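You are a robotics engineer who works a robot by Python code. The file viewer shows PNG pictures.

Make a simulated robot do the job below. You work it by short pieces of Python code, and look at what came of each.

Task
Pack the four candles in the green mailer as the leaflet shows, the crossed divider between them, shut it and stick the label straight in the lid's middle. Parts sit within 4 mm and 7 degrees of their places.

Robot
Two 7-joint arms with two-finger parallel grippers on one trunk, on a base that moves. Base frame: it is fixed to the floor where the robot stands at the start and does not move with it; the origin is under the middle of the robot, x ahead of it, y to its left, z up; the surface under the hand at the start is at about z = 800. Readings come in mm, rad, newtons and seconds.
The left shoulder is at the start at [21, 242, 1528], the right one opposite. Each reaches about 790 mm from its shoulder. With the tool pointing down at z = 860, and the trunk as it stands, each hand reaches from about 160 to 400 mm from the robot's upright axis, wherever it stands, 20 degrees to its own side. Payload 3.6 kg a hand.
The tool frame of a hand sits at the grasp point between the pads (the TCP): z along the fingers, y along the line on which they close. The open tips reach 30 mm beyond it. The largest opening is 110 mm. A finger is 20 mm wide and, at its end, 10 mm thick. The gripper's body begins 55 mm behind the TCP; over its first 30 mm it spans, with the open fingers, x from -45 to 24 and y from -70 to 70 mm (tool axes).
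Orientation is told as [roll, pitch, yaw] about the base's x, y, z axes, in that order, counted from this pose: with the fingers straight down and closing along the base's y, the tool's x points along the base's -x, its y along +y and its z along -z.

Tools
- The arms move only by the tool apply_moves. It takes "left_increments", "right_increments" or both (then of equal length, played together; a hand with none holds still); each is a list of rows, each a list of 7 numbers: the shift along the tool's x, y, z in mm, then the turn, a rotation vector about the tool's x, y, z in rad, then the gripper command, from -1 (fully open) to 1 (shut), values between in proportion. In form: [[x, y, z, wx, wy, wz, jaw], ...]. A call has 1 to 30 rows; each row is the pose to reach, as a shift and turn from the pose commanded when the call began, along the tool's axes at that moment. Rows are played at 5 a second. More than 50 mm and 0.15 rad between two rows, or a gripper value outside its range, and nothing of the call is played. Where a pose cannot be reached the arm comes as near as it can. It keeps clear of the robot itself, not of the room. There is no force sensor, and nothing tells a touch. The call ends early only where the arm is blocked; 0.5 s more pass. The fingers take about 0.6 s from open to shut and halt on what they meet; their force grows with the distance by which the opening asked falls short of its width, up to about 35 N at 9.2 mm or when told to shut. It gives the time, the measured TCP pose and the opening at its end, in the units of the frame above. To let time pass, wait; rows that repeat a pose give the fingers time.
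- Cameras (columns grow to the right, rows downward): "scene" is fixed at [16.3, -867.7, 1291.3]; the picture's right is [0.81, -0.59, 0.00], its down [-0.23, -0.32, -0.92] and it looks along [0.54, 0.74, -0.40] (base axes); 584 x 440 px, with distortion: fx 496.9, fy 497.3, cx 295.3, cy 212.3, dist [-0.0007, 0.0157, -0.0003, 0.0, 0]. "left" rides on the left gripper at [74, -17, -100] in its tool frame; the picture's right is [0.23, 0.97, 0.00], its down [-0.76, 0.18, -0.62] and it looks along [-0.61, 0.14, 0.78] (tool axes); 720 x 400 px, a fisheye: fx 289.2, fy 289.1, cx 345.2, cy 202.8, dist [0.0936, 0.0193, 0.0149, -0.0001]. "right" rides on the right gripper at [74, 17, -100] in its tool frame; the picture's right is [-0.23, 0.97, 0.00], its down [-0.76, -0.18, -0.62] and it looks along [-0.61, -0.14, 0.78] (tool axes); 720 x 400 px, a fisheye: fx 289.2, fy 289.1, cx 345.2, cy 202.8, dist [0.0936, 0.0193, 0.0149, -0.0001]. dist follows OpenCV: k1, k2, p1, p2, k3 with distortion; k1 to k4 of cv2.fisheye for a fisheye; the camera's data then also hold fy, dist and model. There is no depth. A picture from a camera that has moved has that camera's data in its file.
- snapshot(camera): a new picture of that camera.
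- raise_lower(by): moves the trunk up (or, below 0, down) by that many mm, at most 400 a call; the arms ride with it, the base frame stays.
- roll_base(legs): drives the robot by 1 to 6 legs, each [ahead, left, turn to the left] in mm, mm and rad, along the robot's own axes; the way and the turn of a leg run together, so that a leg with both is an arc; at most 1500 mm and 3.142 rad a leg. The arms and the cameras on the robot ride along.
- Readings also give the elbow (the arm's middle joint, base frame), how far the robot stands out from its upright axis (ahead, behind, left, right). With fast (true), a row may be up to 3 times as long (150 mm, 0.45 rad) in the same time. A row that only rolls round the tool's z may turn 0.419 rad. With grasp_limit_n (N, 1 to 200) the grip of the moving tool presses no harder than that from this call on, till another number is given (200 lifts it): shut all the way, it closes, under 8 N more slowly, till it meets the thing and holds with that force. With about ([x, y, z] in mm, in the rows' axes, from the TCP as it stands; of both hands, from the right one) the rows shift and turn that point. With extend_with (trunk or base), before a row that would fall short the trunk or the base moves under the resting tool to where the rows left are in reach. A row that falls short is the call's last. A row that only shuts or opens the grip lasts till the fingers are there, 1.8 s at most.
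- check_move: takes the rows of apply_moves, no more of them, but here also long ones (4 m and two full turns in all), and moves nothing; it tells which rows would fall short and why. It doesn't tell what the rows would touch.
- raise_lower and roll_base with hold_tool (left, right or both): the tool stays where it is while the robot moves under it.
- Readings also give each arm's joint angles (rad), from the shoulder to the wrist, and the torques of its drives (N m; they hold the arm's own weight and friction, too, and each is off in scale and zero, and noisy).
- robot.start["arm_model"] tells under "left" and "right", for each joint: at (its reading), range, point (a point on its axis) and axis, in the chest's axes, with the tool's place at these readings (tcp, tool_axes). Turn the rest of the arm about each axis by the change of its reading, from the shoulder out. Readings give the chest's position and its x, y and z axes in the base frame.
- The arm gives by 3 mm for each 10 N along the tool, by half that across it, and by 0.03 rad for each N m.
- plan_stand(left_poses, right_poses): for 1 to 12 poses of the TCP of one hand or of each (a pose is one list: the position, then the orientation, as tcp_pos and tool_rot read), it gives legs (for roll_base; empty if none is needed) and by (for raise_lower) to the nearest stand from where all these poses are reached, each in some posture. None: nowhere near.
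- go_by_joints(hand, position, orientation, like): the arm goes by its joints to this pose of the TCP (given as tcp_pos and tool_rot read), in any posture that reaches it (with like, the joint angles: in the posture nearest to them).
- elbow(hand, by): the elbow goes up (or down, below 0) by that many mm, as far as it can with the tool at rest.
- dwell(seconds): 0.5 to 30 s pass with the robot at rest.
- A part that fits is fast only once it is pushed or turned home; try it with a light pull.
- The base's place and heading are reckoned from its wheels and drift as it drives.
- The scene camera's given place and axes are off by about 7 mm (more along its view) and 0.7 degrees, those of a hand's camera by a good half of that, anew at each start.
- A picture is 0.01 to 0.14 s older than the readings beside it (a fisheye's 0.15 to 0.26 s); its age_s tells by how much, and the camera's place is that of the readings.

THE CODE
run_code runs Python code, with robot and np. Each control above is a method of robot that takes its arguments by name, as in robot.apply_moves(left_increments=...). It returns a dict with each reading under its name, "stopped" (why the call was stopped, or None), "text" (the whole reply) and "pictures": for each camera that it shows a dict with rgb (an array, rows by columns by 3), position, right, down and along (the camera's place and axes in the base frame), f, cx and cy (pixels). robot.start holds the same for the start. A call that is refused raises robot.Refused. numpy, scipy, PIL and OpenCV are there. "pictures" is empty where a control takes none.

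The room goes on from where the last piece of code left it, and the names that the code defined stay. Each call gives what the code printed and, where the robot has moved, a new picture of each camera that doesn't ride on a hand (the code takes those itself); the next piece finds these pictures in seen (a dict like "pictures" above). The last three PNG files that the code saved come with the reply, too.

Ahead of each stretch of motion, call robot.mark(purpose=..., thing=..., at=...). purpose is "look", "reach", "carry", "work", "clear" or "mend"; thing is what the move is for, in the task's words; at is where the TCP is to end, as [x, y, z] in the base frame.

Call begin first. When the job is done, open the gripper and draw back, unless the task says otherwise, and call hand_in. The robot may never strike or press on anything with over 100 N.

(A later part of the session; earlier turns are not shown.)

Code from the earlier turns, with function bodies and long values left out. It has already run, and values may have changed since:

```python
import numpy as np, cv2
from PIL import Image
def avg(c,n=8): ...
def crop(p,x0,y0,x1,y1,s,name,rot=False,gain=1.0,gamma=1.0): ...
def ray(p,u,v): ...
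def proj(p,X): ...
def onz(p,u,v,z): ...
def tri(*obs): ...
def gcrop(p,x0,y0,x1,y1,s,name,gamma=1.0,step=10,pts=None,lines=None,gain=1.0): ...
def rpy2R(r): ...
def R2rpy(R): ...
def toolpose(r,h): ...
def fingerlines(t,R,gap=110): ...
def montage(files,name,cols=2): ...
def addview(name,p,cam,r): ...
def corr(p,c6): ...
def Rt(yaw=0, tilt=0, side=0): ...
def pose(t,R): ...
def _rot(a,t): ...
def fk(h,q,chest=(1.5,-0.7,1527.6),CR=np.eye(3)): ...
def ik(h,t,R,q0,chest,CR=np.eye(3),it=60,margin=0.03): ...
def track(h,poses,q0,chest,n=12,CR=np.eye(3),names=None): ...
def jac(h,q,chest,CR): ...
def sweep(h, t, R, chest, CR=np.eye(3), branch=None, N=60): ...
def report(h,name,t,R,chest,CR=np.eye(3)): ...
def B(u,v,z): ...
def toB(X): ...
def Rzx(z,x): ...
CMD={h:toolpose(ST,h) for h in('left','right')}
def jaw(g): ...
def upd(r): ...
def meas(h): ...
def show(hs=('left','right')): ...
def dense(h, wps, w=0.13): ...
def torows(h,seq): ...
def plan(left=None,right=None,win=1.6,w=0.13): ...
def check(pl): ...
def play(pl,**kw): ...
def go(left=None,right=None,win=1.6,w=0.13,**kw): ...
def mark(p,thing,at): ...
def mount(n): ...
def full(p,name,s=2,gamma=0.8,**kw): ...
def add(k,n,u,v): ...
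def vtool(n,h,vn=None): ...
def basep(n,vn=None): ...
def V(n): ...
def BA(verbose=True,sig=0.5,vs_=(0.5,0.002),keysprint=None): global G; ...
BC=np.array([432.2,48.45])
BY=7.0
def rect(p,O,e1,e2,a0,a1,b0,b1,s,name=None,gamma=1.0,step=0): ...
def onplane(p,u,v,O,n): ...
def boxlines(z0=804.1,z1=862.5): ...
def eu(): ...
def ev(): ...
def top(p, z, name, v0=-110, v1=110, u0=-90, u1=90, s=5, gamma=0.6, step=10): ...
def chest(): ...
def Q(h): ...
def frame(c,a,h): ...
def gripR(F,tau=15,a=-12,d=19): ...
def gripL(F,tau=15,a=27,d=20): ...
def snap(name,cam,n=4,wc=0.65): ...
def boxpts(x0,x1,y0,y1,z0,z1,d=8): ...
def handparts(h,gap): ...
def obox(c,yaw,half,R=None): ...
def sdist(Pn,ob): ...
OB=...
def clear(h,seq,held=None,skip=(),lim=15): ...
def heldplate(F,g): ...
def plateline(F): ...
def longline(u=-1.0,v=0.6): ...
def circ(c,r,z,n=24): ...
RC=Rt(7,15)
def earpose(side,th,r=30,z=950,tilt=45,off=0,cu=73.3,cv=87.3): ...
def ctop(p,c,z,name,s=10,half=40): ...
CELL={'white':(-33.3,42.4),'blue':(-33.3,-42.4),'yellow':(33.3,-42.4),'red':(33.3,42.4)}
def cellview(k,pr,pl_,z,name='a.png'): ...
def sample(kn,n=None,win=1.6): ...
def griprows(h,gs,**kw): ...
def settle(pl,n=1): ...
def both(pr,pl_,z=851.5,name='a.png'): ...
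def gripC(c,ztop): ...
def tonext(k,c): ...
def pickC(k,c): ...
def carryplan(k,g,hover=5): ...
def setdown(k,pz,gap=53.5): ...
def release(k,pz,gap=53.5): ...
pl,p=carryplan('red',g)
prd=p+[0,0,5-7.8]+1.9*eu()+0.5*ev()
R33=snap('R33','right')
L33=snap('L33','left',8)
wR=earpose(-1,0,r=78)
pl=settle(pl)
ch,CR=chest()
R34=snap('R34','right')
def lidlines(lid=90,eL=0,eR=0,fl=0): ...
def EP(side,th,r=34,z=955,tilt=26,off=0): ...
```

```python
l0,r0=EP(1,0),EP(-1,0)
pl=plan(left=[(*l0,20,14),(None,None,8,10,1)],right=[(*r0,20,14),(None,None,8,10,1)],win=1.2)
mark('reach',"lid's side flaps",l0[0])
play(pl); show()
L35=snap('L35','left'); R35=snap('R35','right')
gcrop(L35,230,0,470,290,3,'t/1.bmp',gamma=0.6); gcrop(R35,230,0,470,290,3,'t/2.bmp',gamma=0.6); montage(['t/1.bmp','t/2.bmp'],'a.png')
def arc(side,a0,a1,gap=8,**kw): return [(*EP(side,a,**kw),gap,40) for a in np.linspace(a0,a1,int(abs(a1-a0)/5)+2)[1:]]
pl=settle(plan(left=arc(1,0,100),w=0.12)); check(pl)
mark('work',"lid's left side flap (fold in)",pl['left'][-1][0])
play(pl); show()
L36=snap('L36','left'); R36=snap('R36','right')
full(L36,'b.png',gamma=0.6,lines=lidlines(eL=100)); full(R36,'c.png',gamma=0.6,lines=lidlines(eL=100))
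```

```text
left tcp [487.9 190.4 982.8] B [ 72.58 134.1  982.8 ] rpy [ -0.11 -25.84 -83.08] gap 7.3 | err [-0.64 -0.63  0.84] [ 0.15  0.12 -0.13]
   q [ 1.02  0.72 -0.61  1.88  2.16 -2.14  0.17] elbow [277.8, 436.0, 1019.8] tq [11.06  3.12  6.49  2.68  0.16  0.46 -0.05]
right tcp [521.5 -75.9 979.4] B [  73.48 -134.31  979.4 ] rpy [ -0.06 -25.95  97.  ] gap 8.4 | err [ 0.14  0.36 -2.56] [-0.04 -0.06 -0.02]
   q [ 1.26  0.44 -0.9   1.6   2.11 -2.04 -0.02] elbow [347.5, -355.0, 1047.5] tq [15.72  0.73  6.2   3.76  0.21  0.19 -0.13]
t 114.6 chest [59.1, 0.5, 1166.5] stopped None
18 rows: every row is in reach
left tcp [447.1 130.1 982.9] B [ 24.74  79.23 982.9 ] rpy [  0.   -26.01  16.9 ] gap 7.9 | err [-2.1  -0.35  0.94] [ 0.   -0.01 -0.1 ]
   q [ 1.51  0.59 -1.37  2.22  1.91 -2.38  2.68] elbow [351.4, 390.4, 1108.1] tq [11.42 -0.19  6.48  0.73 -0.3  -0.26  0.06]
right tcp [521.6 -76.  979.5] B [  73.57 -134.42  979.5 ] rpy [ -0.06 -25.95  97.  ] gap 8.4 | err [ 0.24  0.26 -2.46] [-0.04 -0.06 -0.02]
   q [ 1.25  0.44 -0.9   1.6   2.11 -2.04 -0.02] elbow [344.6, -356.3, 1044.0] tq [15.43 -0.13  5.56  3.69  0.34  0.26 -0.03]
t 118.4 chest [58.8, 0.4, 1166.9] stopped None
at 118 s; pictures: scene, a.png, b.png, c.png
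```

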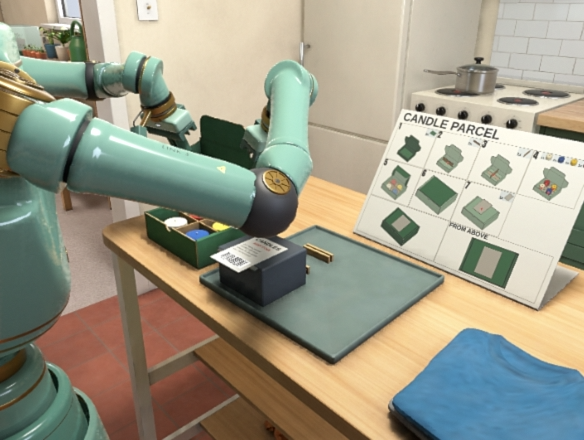

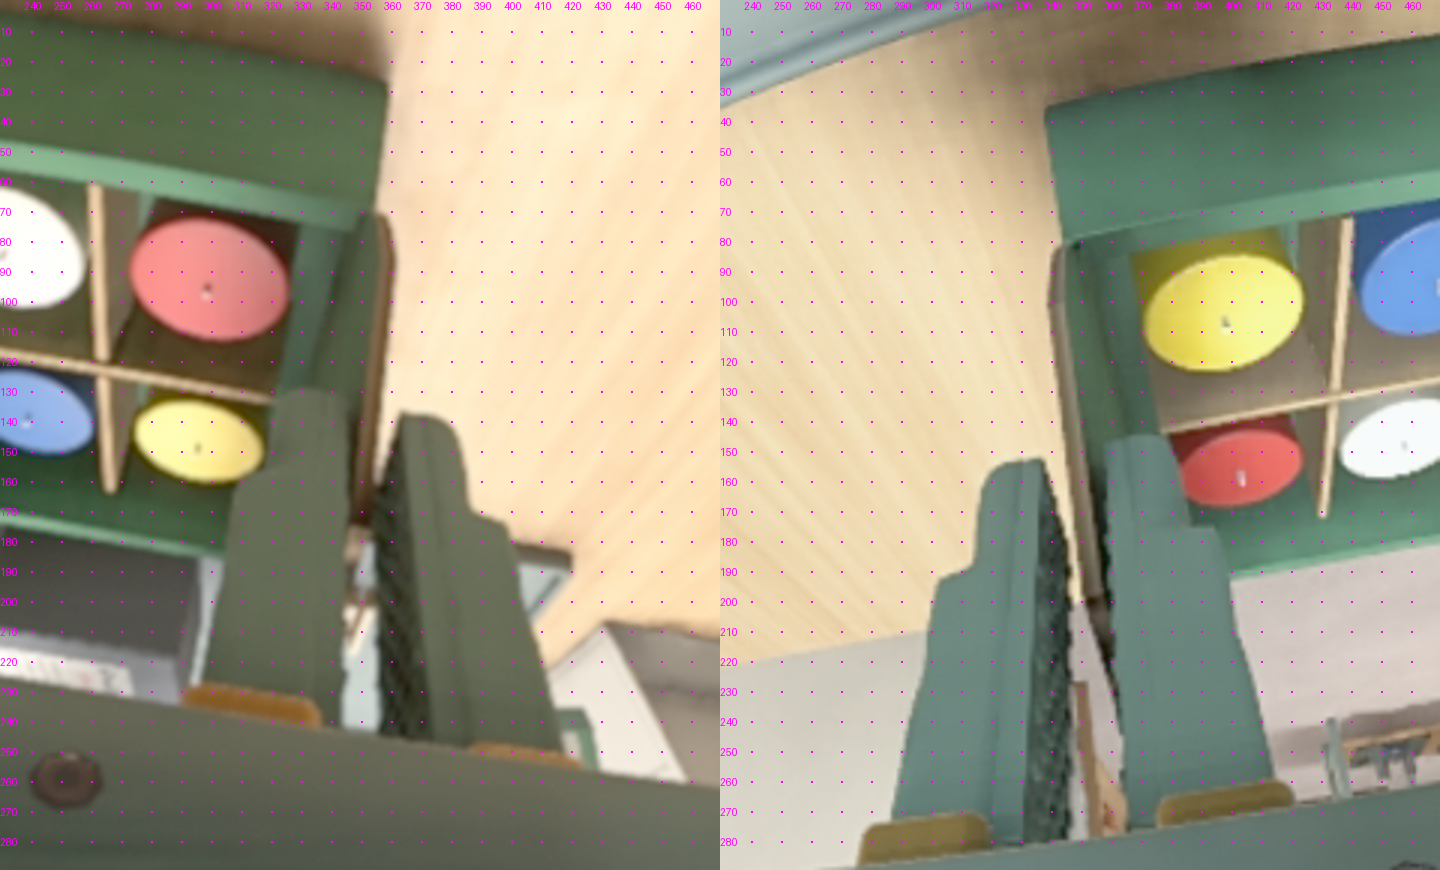

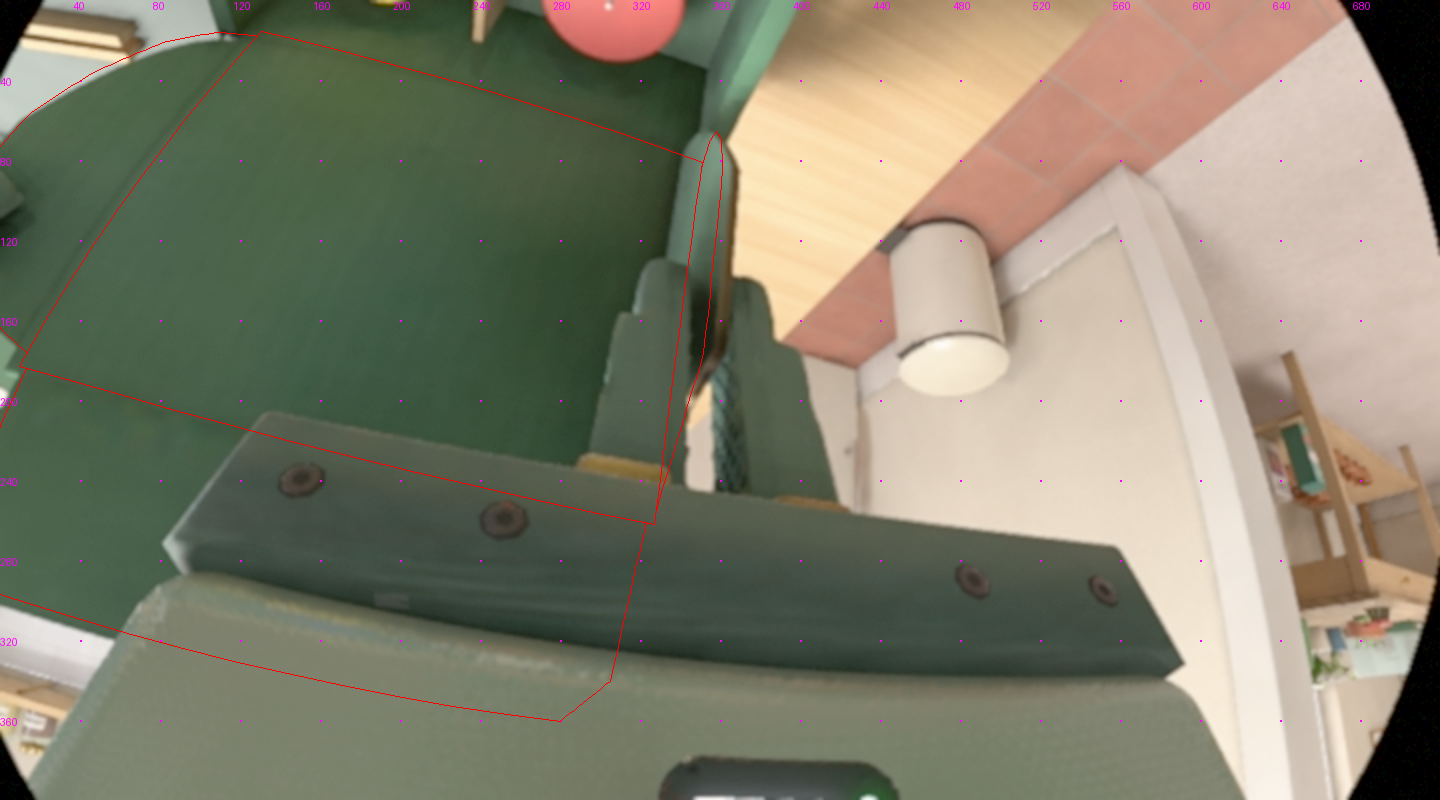

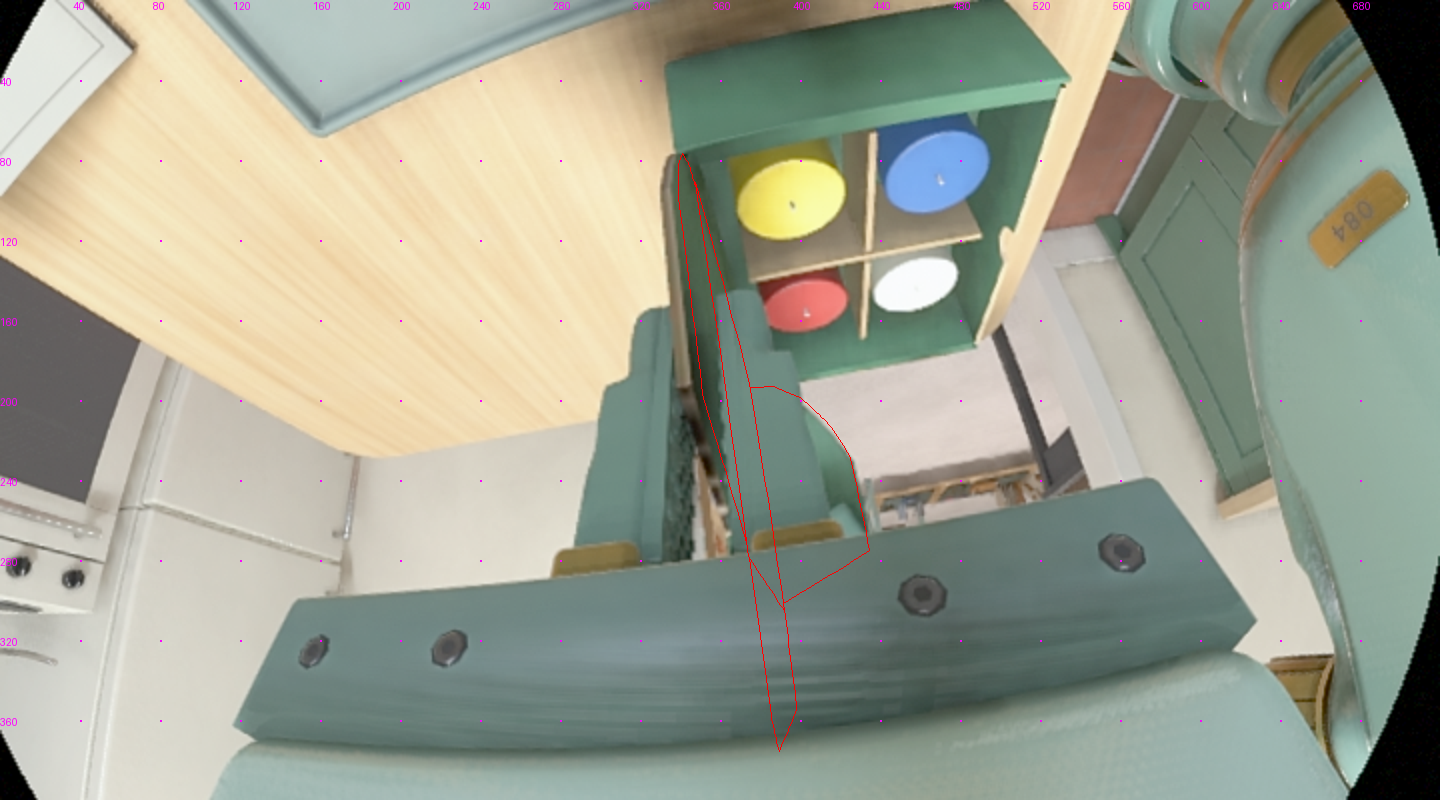

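```python
a=R35['rgb'].astype(float).mean(2); b=R36['rgb'].astype(float).mean(2)
im=np.stack([a,b,b],-1).astype(np.uint8); Image.fromarray(im[:220,100:580]).resize((1440,660),Image.BICUBIC).save('a.png')
S36=snap('S36','scene',6); gcrop(S36,135,195,275,275,9,'b.png',gamma=0.7,lines=boxlines()[:1]+[[B(-74,99,862.5),B(-74,99,801),B(-74,-99,801),B(-74,-99,862.5)]])
top(R36,862.5,'c.png',u0=-95,u1=95,v0=-120,v1=120)
```

```text
at 118 s; pictures: a.png, b.png, c.png
```

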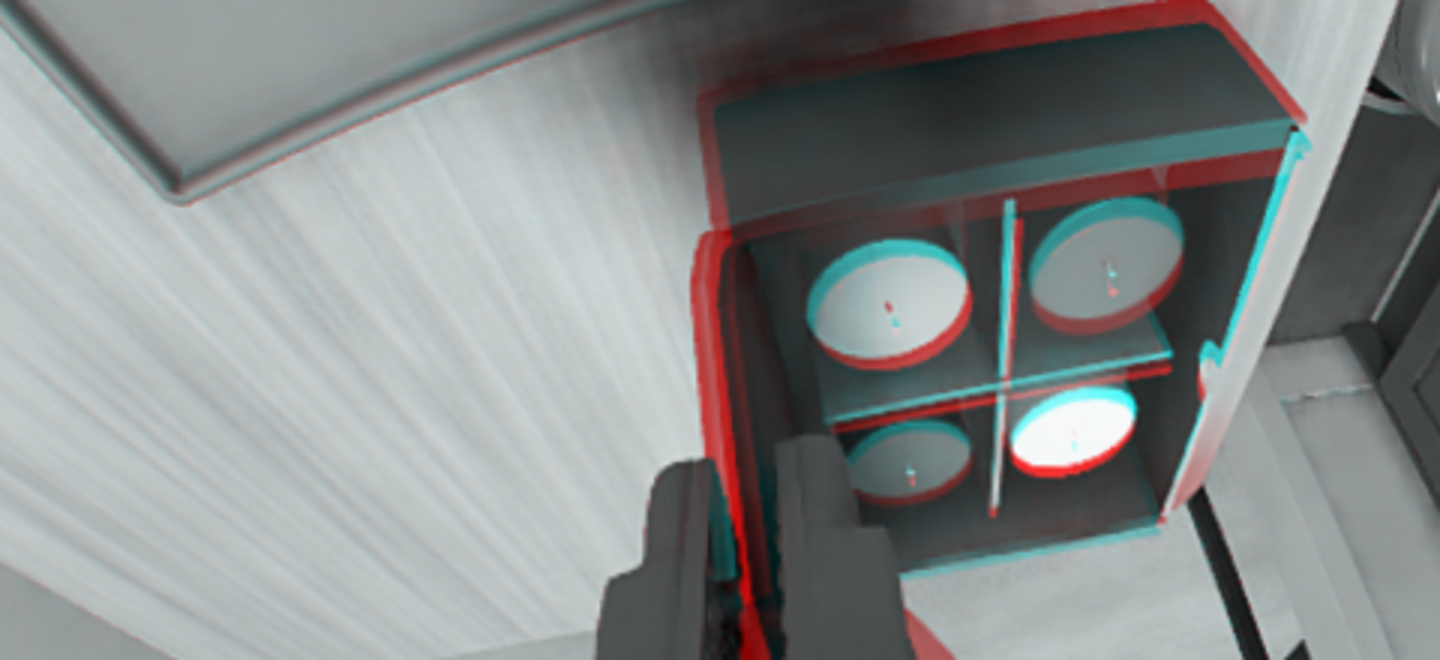

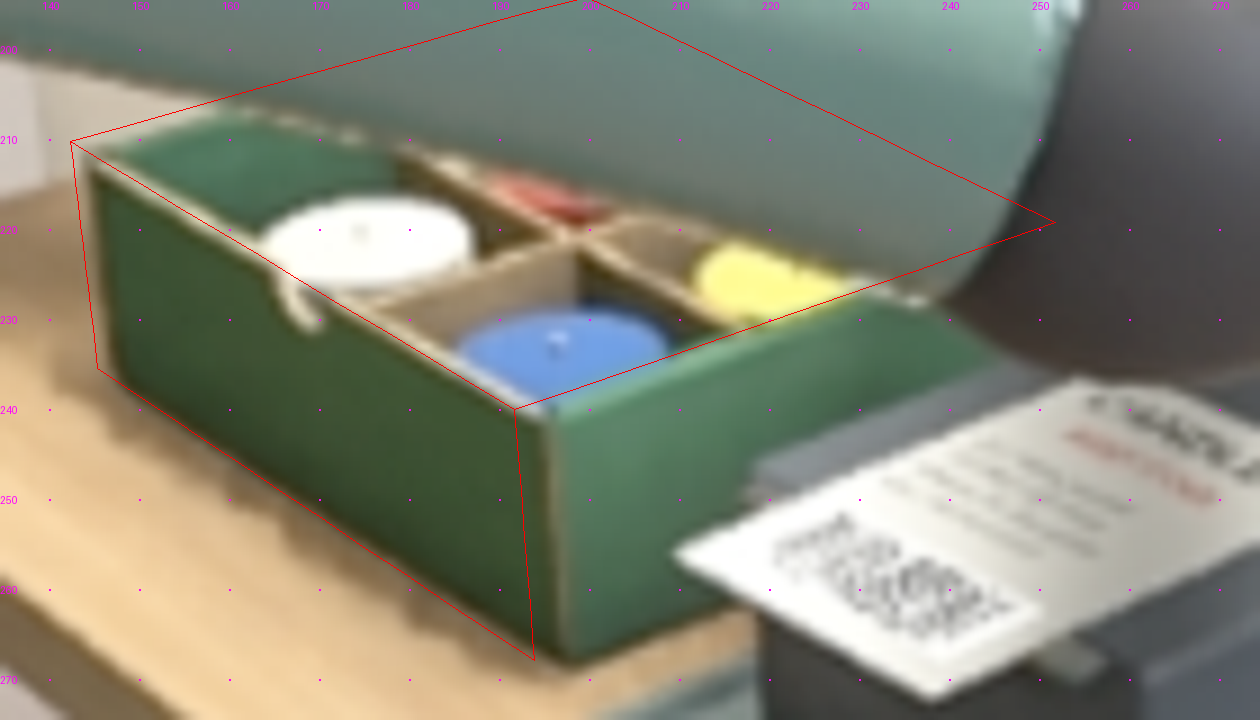

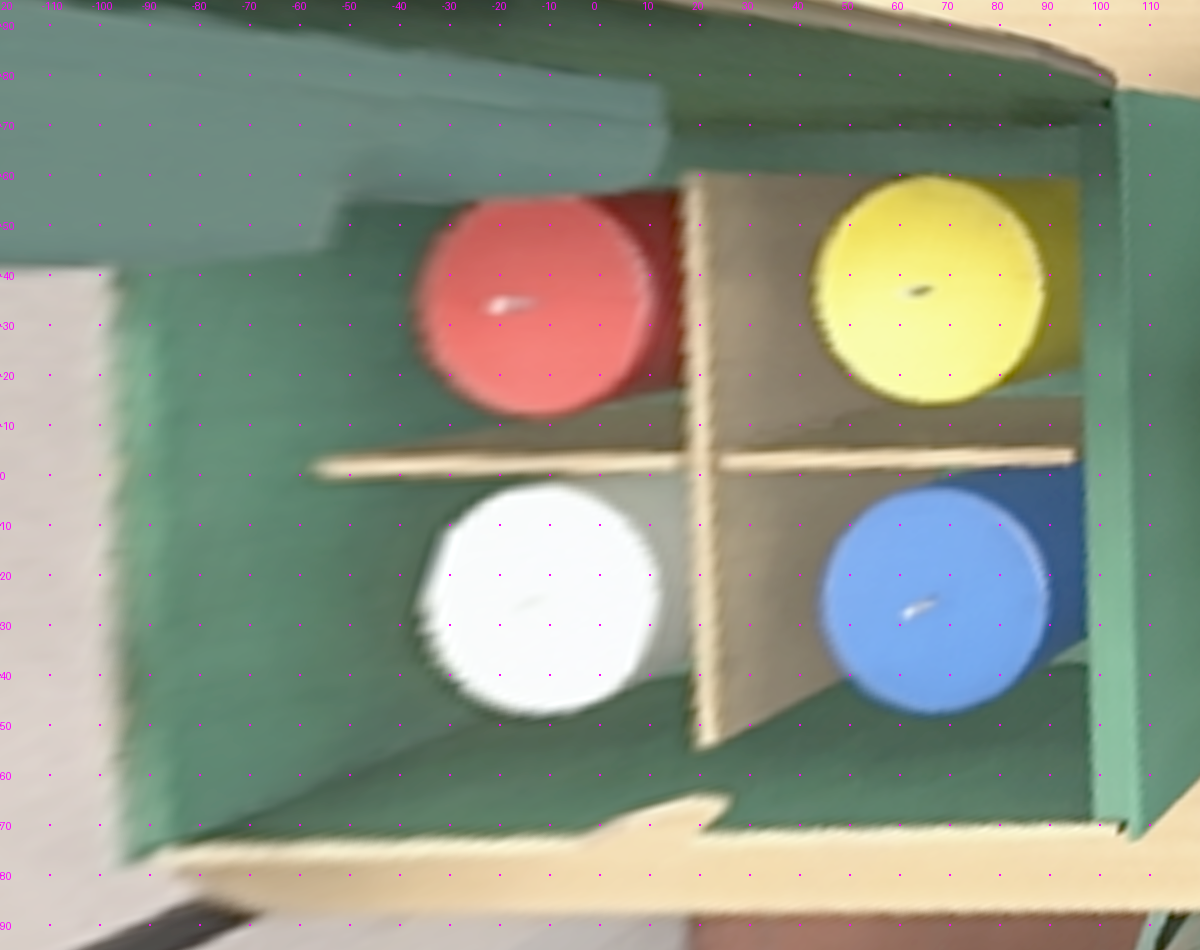

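```python
def shiftB(du,dv,dyaw):
    global BC,BY
    BC=B(du,dv,0)[:2]; BY+=dyaw; print('box',BC,BY)
shiftB(1.0,-6.7,1.05)
mark('clear',"lid's left side flap",CMD['left'][0])
griprows('left',[14,22,32,44,44,44]); show(['left'])
L37=snap('L37','left'); R37=snap('R37','right')
full(L37,'b.png',gamma=0.6,lines=lidlines(eL=90)); full(R37,'c.png',gamma=0.6,lines=lidlines(eL=90)+boxlines()[:1])
```

```text
box [434.01  41.92] 8.05
left tcp [449.7 131.  982.2] B [ 28.01  86.   982.2 ] rpy [  0.06 -25.78  16.79] gap 43.5 | err [0.5  0.55 0.24] [-0.01  0.22 -0.19]
   q [ 1.51  0.59 -1.37  2.22  1.91 -2.38  2.68] elbow [346.2, 389.7, 1111.0] tq [11.24  0.39  7.14  1.16 -0.46 -0.2  -0.02]
t 119.9 chest [59.0, 0.5, 1166.9] stopped None
at 120 s; pictures: scene, b.png, c.png
```

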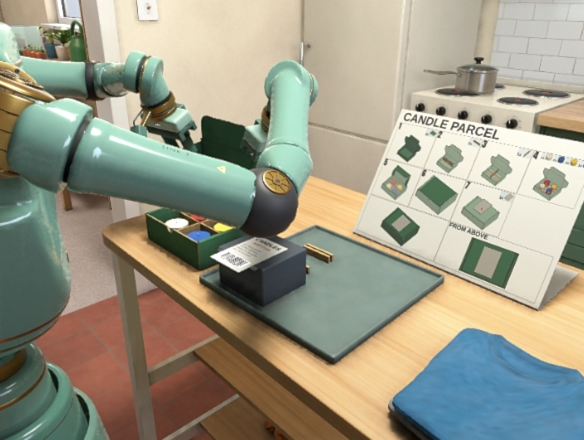

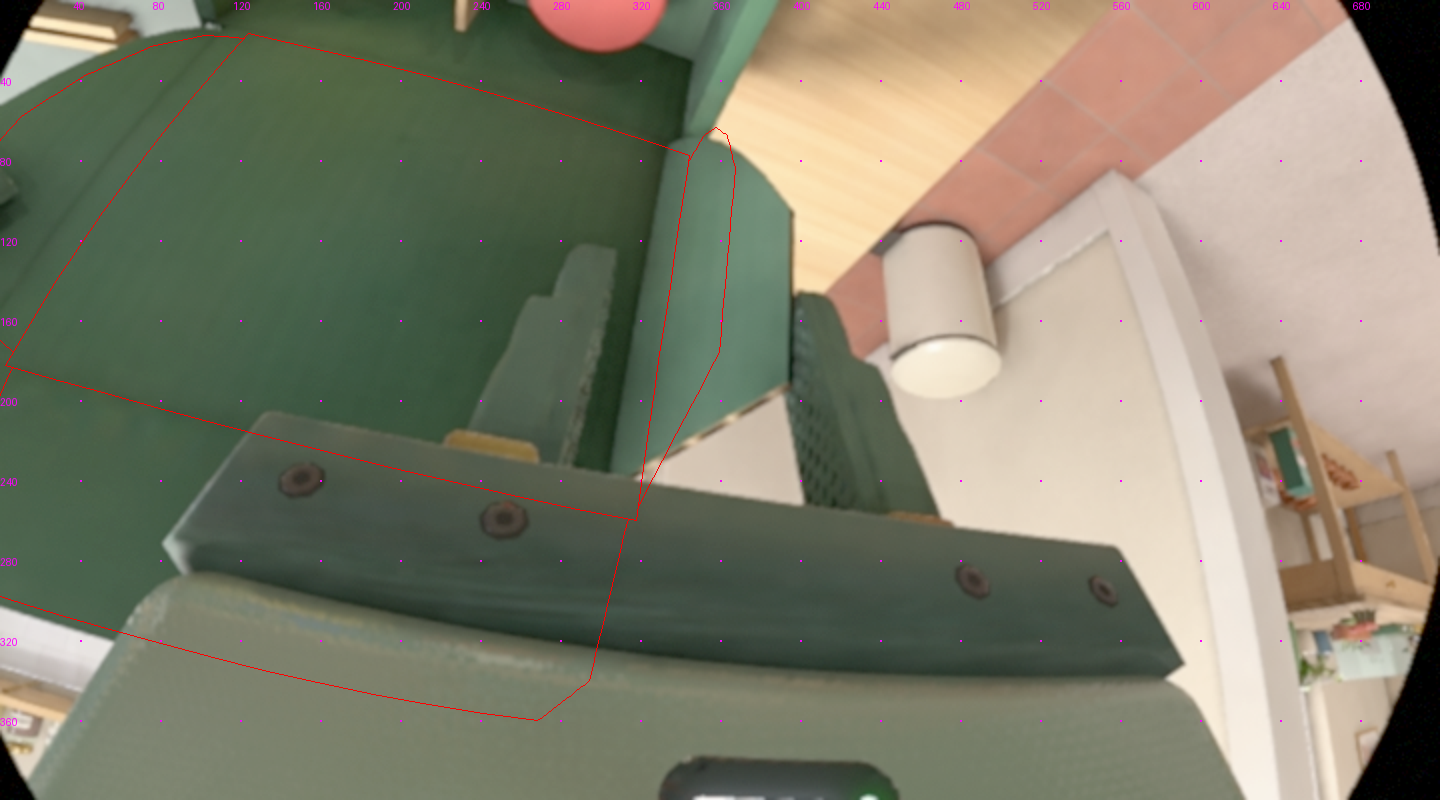

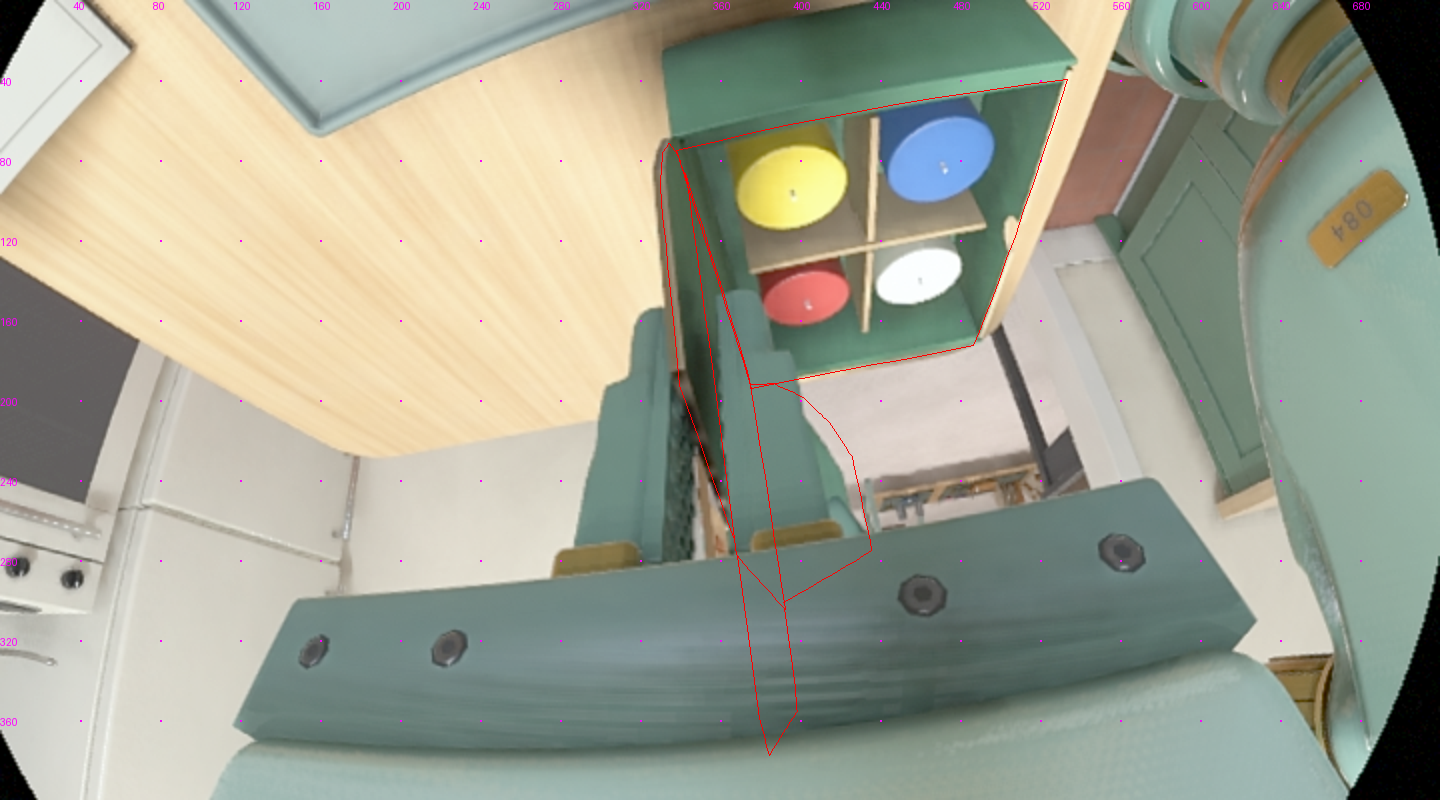

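```python
top(R37,862.5,'a.png',u0=-95,u1=95,v0=-120,v1=120)
griprows('left',[56,68,80,80,80]); show(['left'])
L38=snap('L38','left'); R38=snap('R38','right')
full(L38,'b.png',gamma=0.6); top(R38,862.5,'c.png',u0=-95,u1=95,v0=-120,v1=120)
```

```text
left tcp [449.9 130.9 981.8] B [ 28.19  85.88 981.8 ] rpy [  0.11 -25.67  16.73] gap 80.0 | err [ 0.7   0.45 -0.16] [ 0.    0.35 -0.22]
   q [ 1.51  0.59 -1.37  2.22  1.91 -2.38  2.68] elbow [346.2, 389.7, 1111.0] tq [11.42  0.22  6.86  0.93 -0.43 -0.25 -0.01]
t 121.7 chest [59.0, 0.4, 1166.9] stopped None
at 122 s; pictures: scene, a.png, b.png, c.png
```

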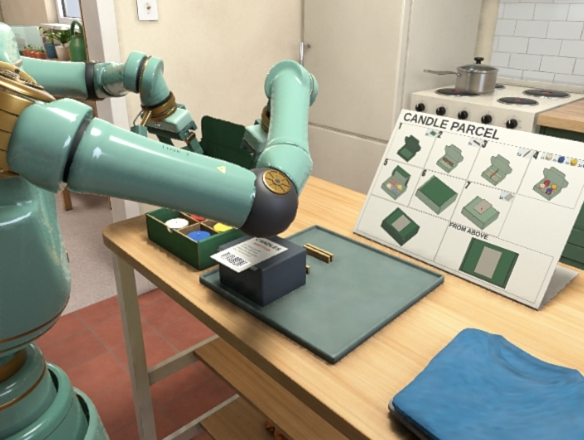

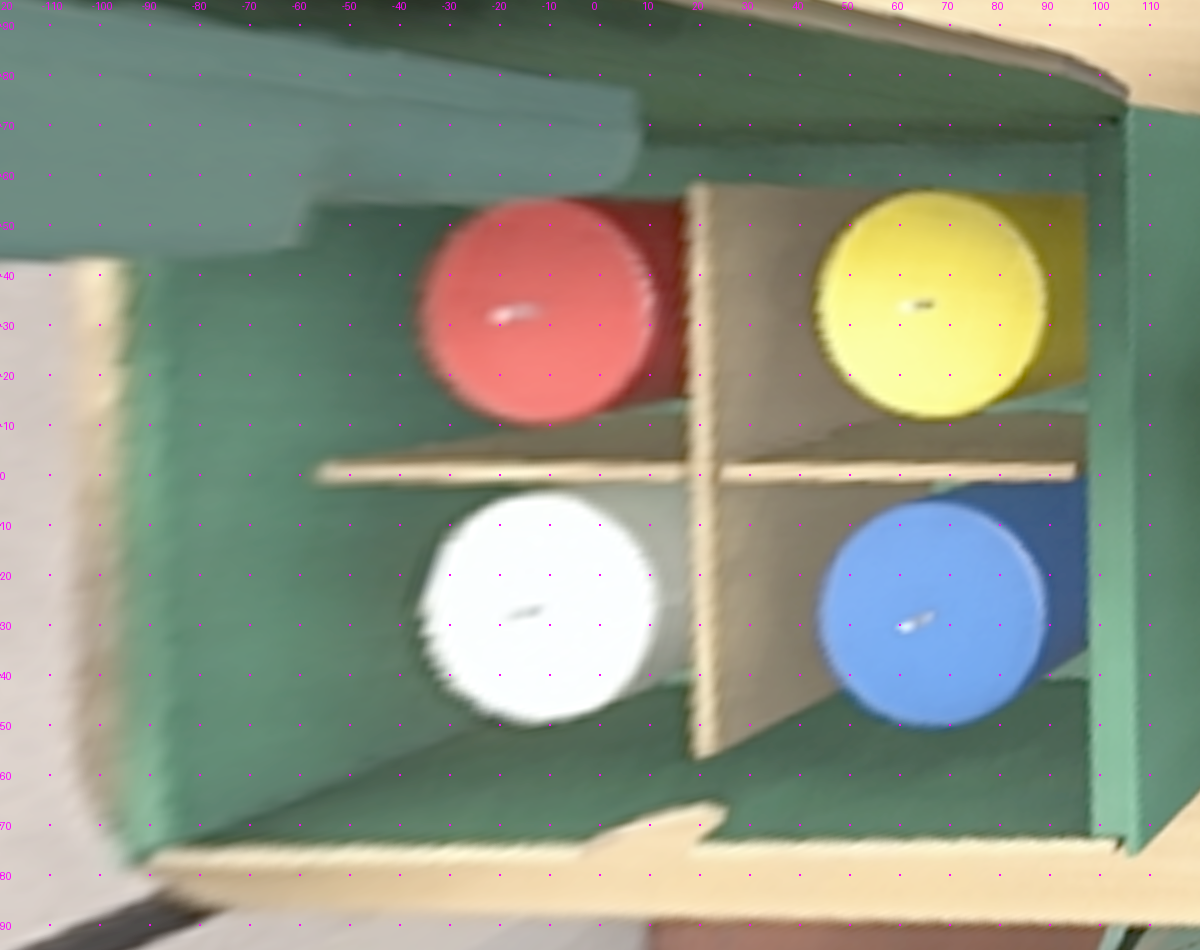

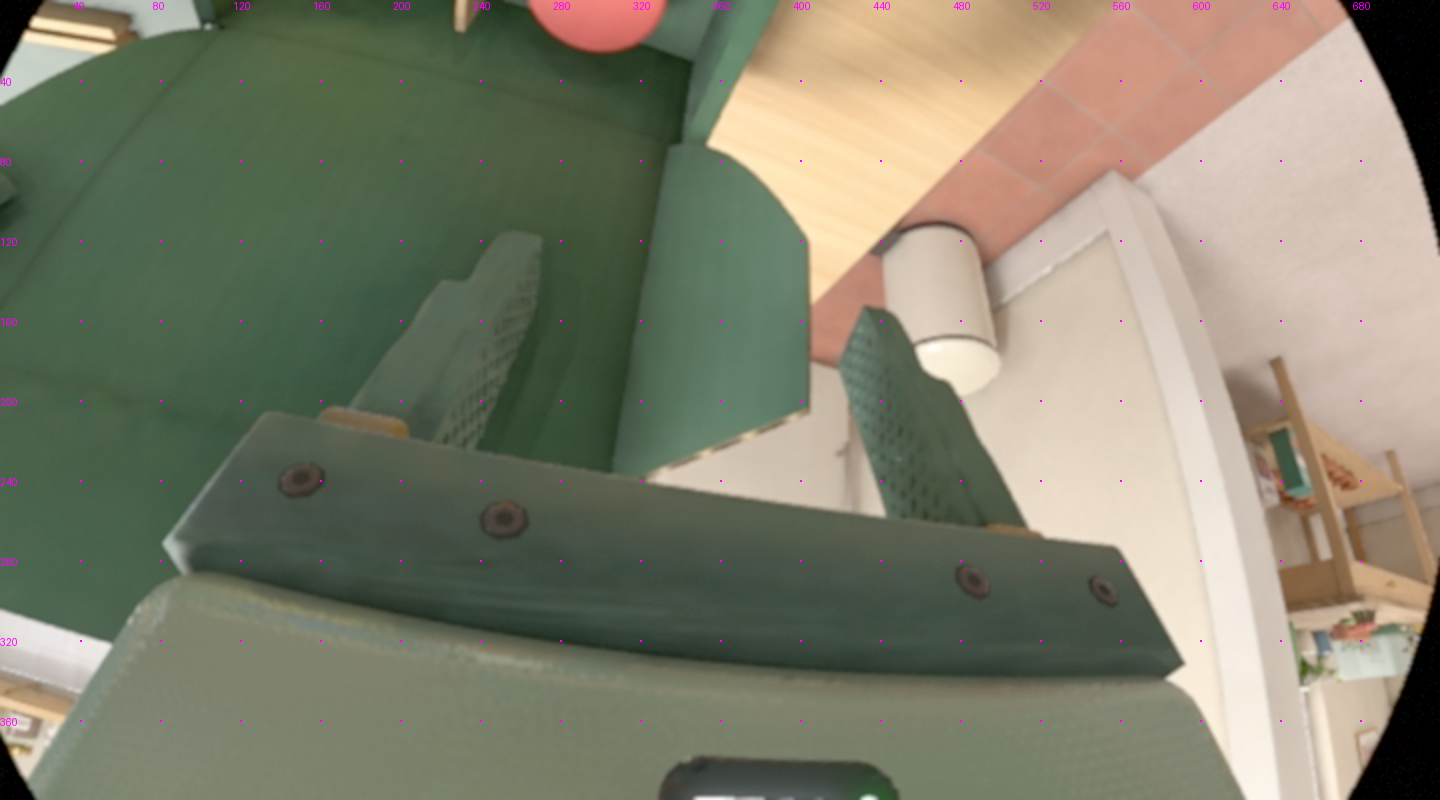

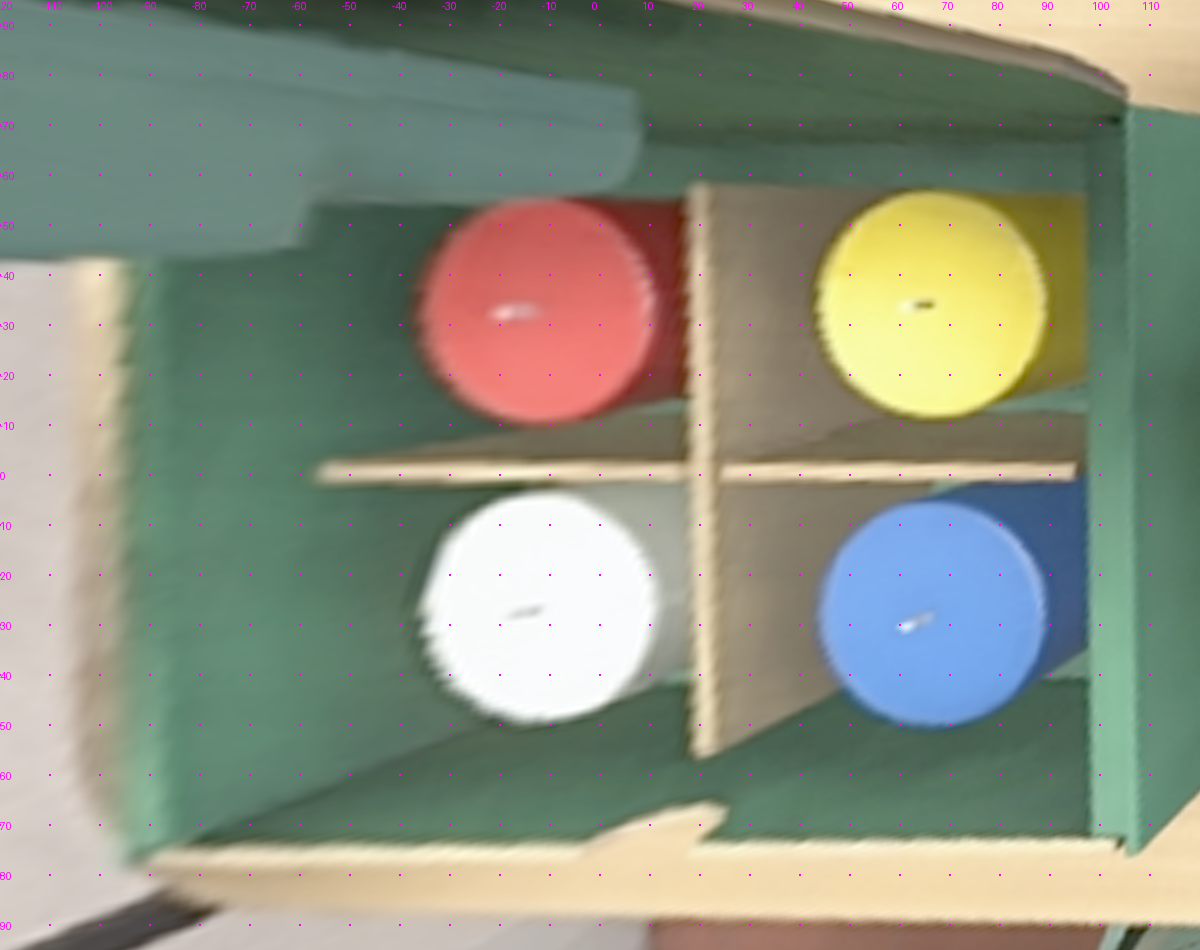

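```python
shiftB(-0.7,-6.7,0.3)
for nme,pz,uv in[('36',L36,(359.5,177)),('37',L37,(394,191)),('38',L38,(404,204))]:
    q=toB(onz(pz,*uv,980.5)); print(nme,q,np.degrees(np.arctan2(73.3-q[0],q[1]-87.5)),np.hypot(73.3-q[0],q[1]-87.5))
gcrop(L38,80,0,440,260,4,'a.png',gamma=0.5,lines=lidlines(eL=48)+boxlines()[:1])
gcrop(R38,300,0,560,300,4,'b.png',gamma=0.6,lines=lidlines(eL=48)+boxlines()[:1])
```

```text
box [434.25  35.19] 8.350000000000001
36 [ 22.59  94.26 980.5 ] 82.41130153393432 51.16032227985891
37 [ 26.49 112.1  980.5 ] 62.279509381283226 52.88049069368416
38 [ 35.15 122.14 980.5 ] 47.761577107844325 51.52566506303797
at 122 s; pictures: a.png, b.png
```

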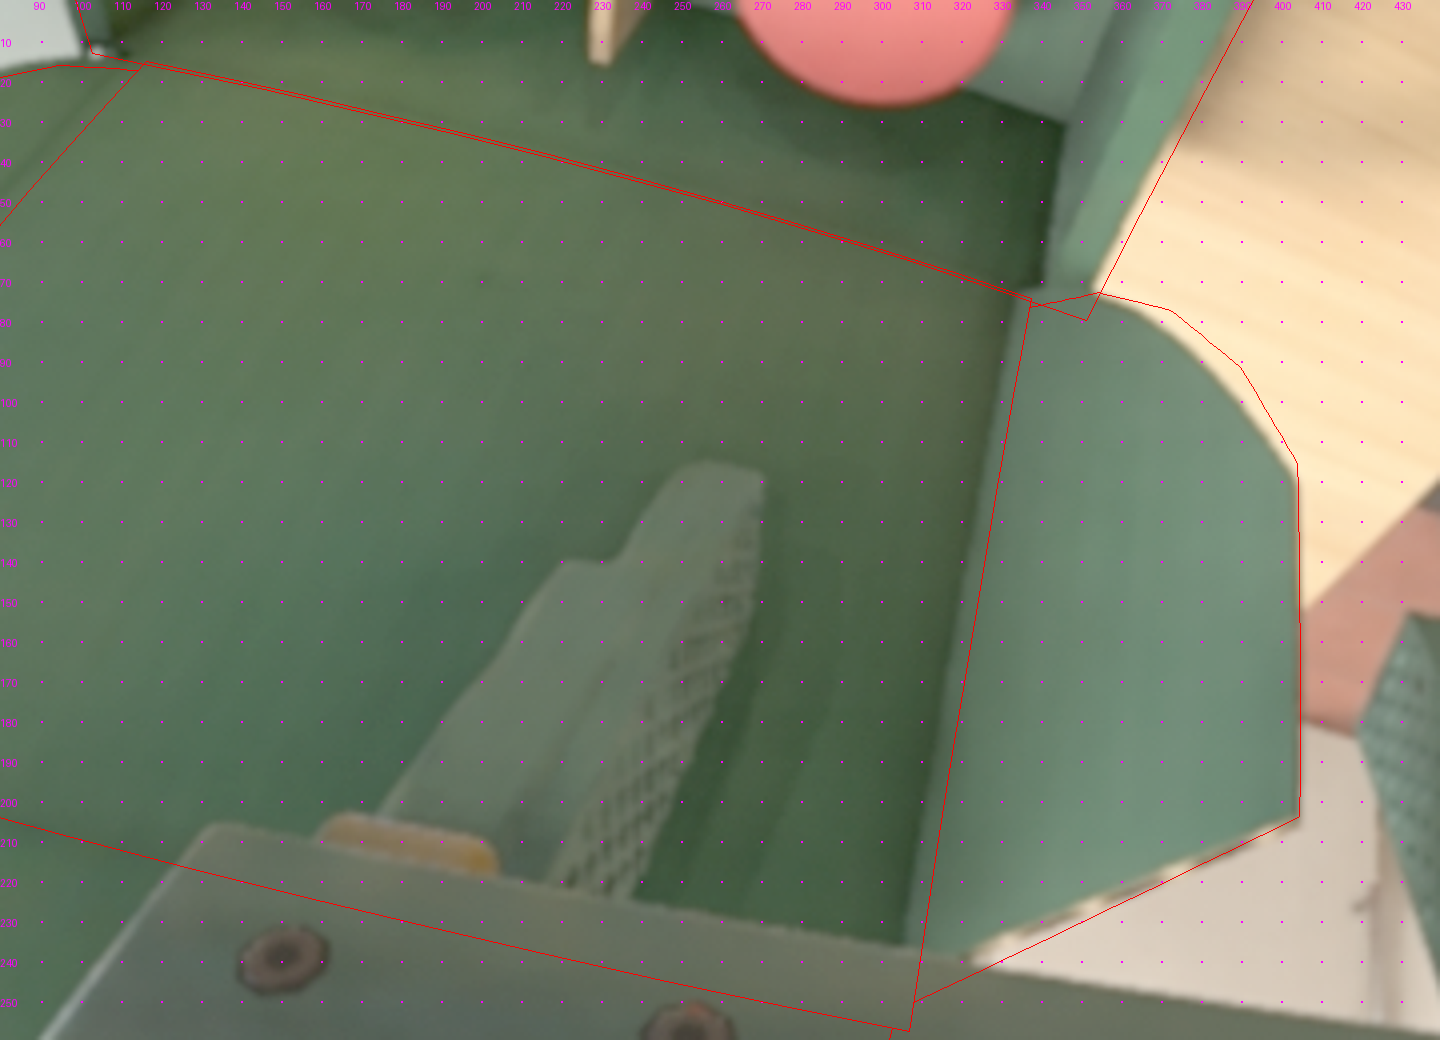

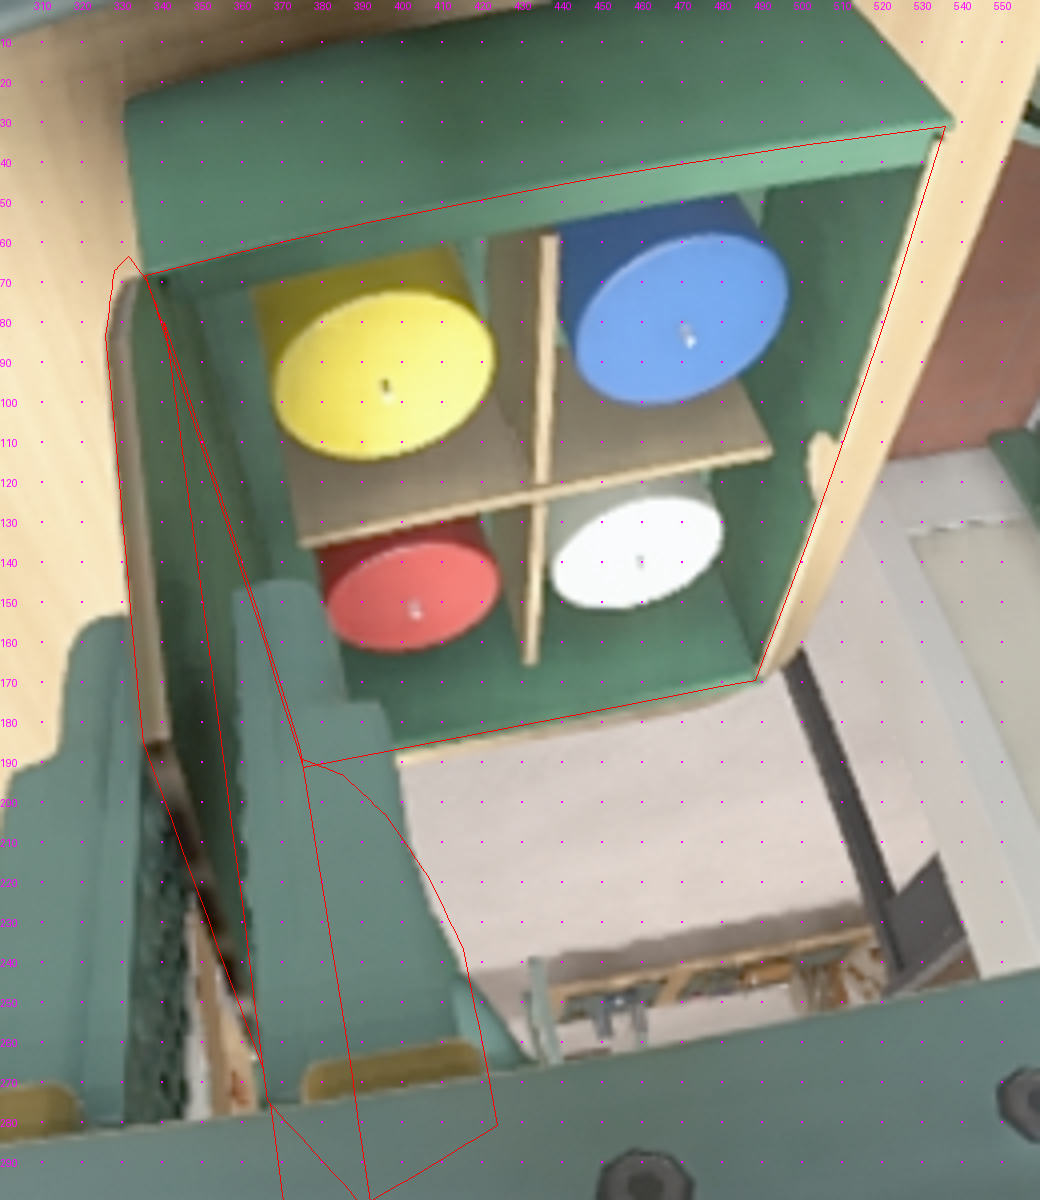

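```python
Zv=np.array([0,0,1.])
def lidf(phi):
    a=np.radians(phi); return B(73.3,0,862.5),-np.cos(a)*eu()+np.sin(a)*Zv,-np.sin(a)*eu()-np.cos(a)*Zv
def LPt(phi,h,v,r=0):
    H,d,n=lidf(phi); return H+h*d+v*ev()+r*n
def cs(a): return np.cos(np.radians(a)),np.sin(np.radians(a))
def setOB(phi=90,eL=0,eR=0,fl=0):
    H,d,n=lidf(phi)
    for k in('lid','ears','red','blue','white','yellow'): OB.pop(k,None)
    OB['lid']=obox(H+71*d,0,(71,87.5,1.6),np.array([d,ev(),n]).T)
    c,s=cs(fl); e=c*d+s*n; OB['flap']=obox(H+142*d+27*e,0,(27,82,1.6),np.array([e,ev(),np.cross(e,ev())]).T)
    for side,th,k in((1,eL,'earL'),(-1,eR,'earR')):
        c,s=cs(th); e=side*c*ev()+s*n; M=np.array([e,d,np.cross(e,d)]).T
        for j,(r0,r1,h0,h1) in enumerate([(0,17,5,132),(17,35,18,126),(35,52,45,120)]):
            OB[k+str(j)]=obox(H+side*87.5*ev()+e*(r0+r1)/2+d*(h0+h1)/2,0,((r1-r0)/2,(h1-h0)/2,1.6),M)
    OB.update(front=obox(B(-73.5,0,832),BY,(1.6,99,31)),back=obox(B(73.3,0,832),BY,(1.6,99,31)),wallL=obox(B(0,95,832),BY,(74,4.3,31)),wallR=obox(B(0,-95,832),BY,(74,4.3,31)),long=obox(B(-0.7,0,827.5),BY,(1.6,79,23.4)),short=obox(B(0,0,827.5),BY,(61,1.6,23.4)),candles=obox(B(0,0,827),BY,(58,67,22)))
def earP(side,th,phi=90,r=38,h=100,tilt=22):
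    H,d,n=lidf(phi); c,s=cs(th); e=side*c*ev()+s*n; k,t=cs(tilt)
    R=Rzx(-e*t-d*k,e*k-d*t); return H+side*87.5*ev()+e*r+d*h-30*R[:,2],R
def flapP(th,phi=90,r=22,v=60,tau=25):
    H,d,n=lidf(phi); c,s=cs(th); e=c*d+s*n; k,t=cs(tau)
    R=Rzx(-k*ev()-t*e,t*ev()-k*e); return H+142*d+r*e+v*ev()-30*R[:,2],R
setOB(90,48,0,0); ch,CR=chest()
f0=flapP(0); fpre=(f0[0]-45*f0[1][:,2],f0[1])
t0=CMD['left'][0]
plL=[(t0+[0,0,35]-12*eu(),None,80,20),(B(5,150,1050),Rt(-30,45),50,35),(*fpre,22,30)]
r0=earP(-1,0)
pl=settle(plan(left=plL,right=[(*r0,8,6),(None,None,8,10,1),(None,None,0,10,0.5),(None,None,0,10,10)]))
clear('left',pl['left']); check(pl)
track('left',[fpre,f0,flapP(50),flapP(100)],Q('left'),ch,CR=CR)
track('right',[r0,earP(-1,45),earP(-1,91),earP(-1,91,70),earP(-1,91,50),earP(-1,91,40)],Q('right'),ch,CR=CR)
for a in(0,50,100): setOB(90,48,0,a); clear('left',[(*flapP(a),3)],skip=('flap',))
for a,ph in((0,90),(60,90),(91,90),(91,70),(91,50),(91,40)): setOB(ph,91,a,58); clear('right',[(*earP(-1,a,ph),3)],skip=('earR0','earR1','earR2'))
print(robot.check_move(right_increments=torows('right',[(*earP(-1,a),0) for a in range(0,92,13)]+[(*earP(-1,91,ph),0) for ph in range(85,35,-5)]))['text'])
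setOB(90,48,0,0)
```

```text
left 19 rows; near: {('f1', 'earL2'): (10.3, 0)}
19 rows: left hand would fall short: row 8, 9, 10, 11 (row 8: joint 4 at its end (1 is at the shoulder); short by 11.0 mm and 0.14 rad; another posture of the arm reaches the last pose; with extend_with the robot looks for a place from which the rows are in reach)
0 [ 488.19  172.45 1058.2 ] q [ 0.86  0.86 -0.45  1.89  2.33 -1.43 -0.36] err 0.1 elbow [ 234.  471. 1017.]
1 [ 494.12  132.1  1039.18] q [ 0.87  0.76 -0.52  1.89  2.19 -1.37 -0.33] err 0.0 elbow [ 249.  448. 1000.]
2 [ 467.83  128.24 1026.79] q [ 0.45  0.68 -0.25  2.22  1.66 -1.1  -1.03] err 0.0 elbow [175. 432. 934.]
3 [460.33 127.14 998.48] q [ 0.14  0.41 -0.1   2.16  1.8  -0.87 -2.43] err 0.0 elbow [100. 363. 875.]
0 [526.63 -89.45 990.32] q [ 1.32  0.45 -0.93  1.57  2.16 -2.11 -0.01] err 0.0 elbow [ 351. -356. 1062.]
1 [490.09 -80.24 990.32] q [ 1.33  0.56 -1.06  1.96  1.84 -1.93  0.93] err 0.0 elbow [ 338. -386. 1067.]
2 [470.65 -47.04 990.32] q [ 1.56  0.41 -1.37  2.01  1.8  -2.09  2.1 ] err 0.0 elbow [ 372. -340. 1116.]
3 [430.34 -52.95 965.77] q [ 1.44  0.46 -1.53  2.34  1.35 -2.19  2.39] err 0.0 elbow [ 359. -353. 1081.]
4 [400.76 -57.3  928.77] q [ 1.27  0.45 -1.82  2.42  0.77 -2.36  2.58] err 0.0 elbow [ 337. -351. 1026.]
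5 [391.18 -58.7  906.95] q [ 1.22  0.42 -2.    2.35  0.48 -2.4   2.68] err 0.0 elbow [ 329. -345. 1007.]
left 1 rows; near: {('f1', 'lid'): (12.9, 0), ('f2', 'lid'): (12.9, 0)}
left 1 rows; near: {('f1', 'lid'): (12.0, 0), ('f2', 'lid'): (11.7, 0)}
left 1 rows; near: {('f1', 'earL1'): (13.4, 0), ('f1', 'lid'): (11.4, 0), ('f2', 'earL0'): (10.7, 0), ('f2', 'earL1'): (3.6, 0), ('f2', 'earL2'): (-0.9, 0), ('f2', 'lid'): (9.1, 0)}
right 1 rows; near: {}
right 1 rows; near: {}
right 1 rows; near: {('f1', 'flap'): (8.0, 0), ('f2', 'flap'): (10.3, 0)}
right 1 rows; near: {('f1', 'flap'): (8.0, 0), ('f2', 'flap'): (10.3, 0)}
right 1 rows; near: {('f1', 'flap'): (8.0, 0), ('f2', 'flap'): (10.3, 0)}
right 1 rows; near: {('f1', 'flap'): (8.0, 0), ('f2', 'flap'): (10.3, 0)}
right hand would fall short: row 16, 17, 18 (row 16: the arm would meet the robot's body; short by 5.0 mm and 0.035 rad; the last pose is in reach with the trunk moved by 50.0 mm; with extend_with the robot looks for a place from which the rows are in reach)
at 122 s; pictures: scene
```

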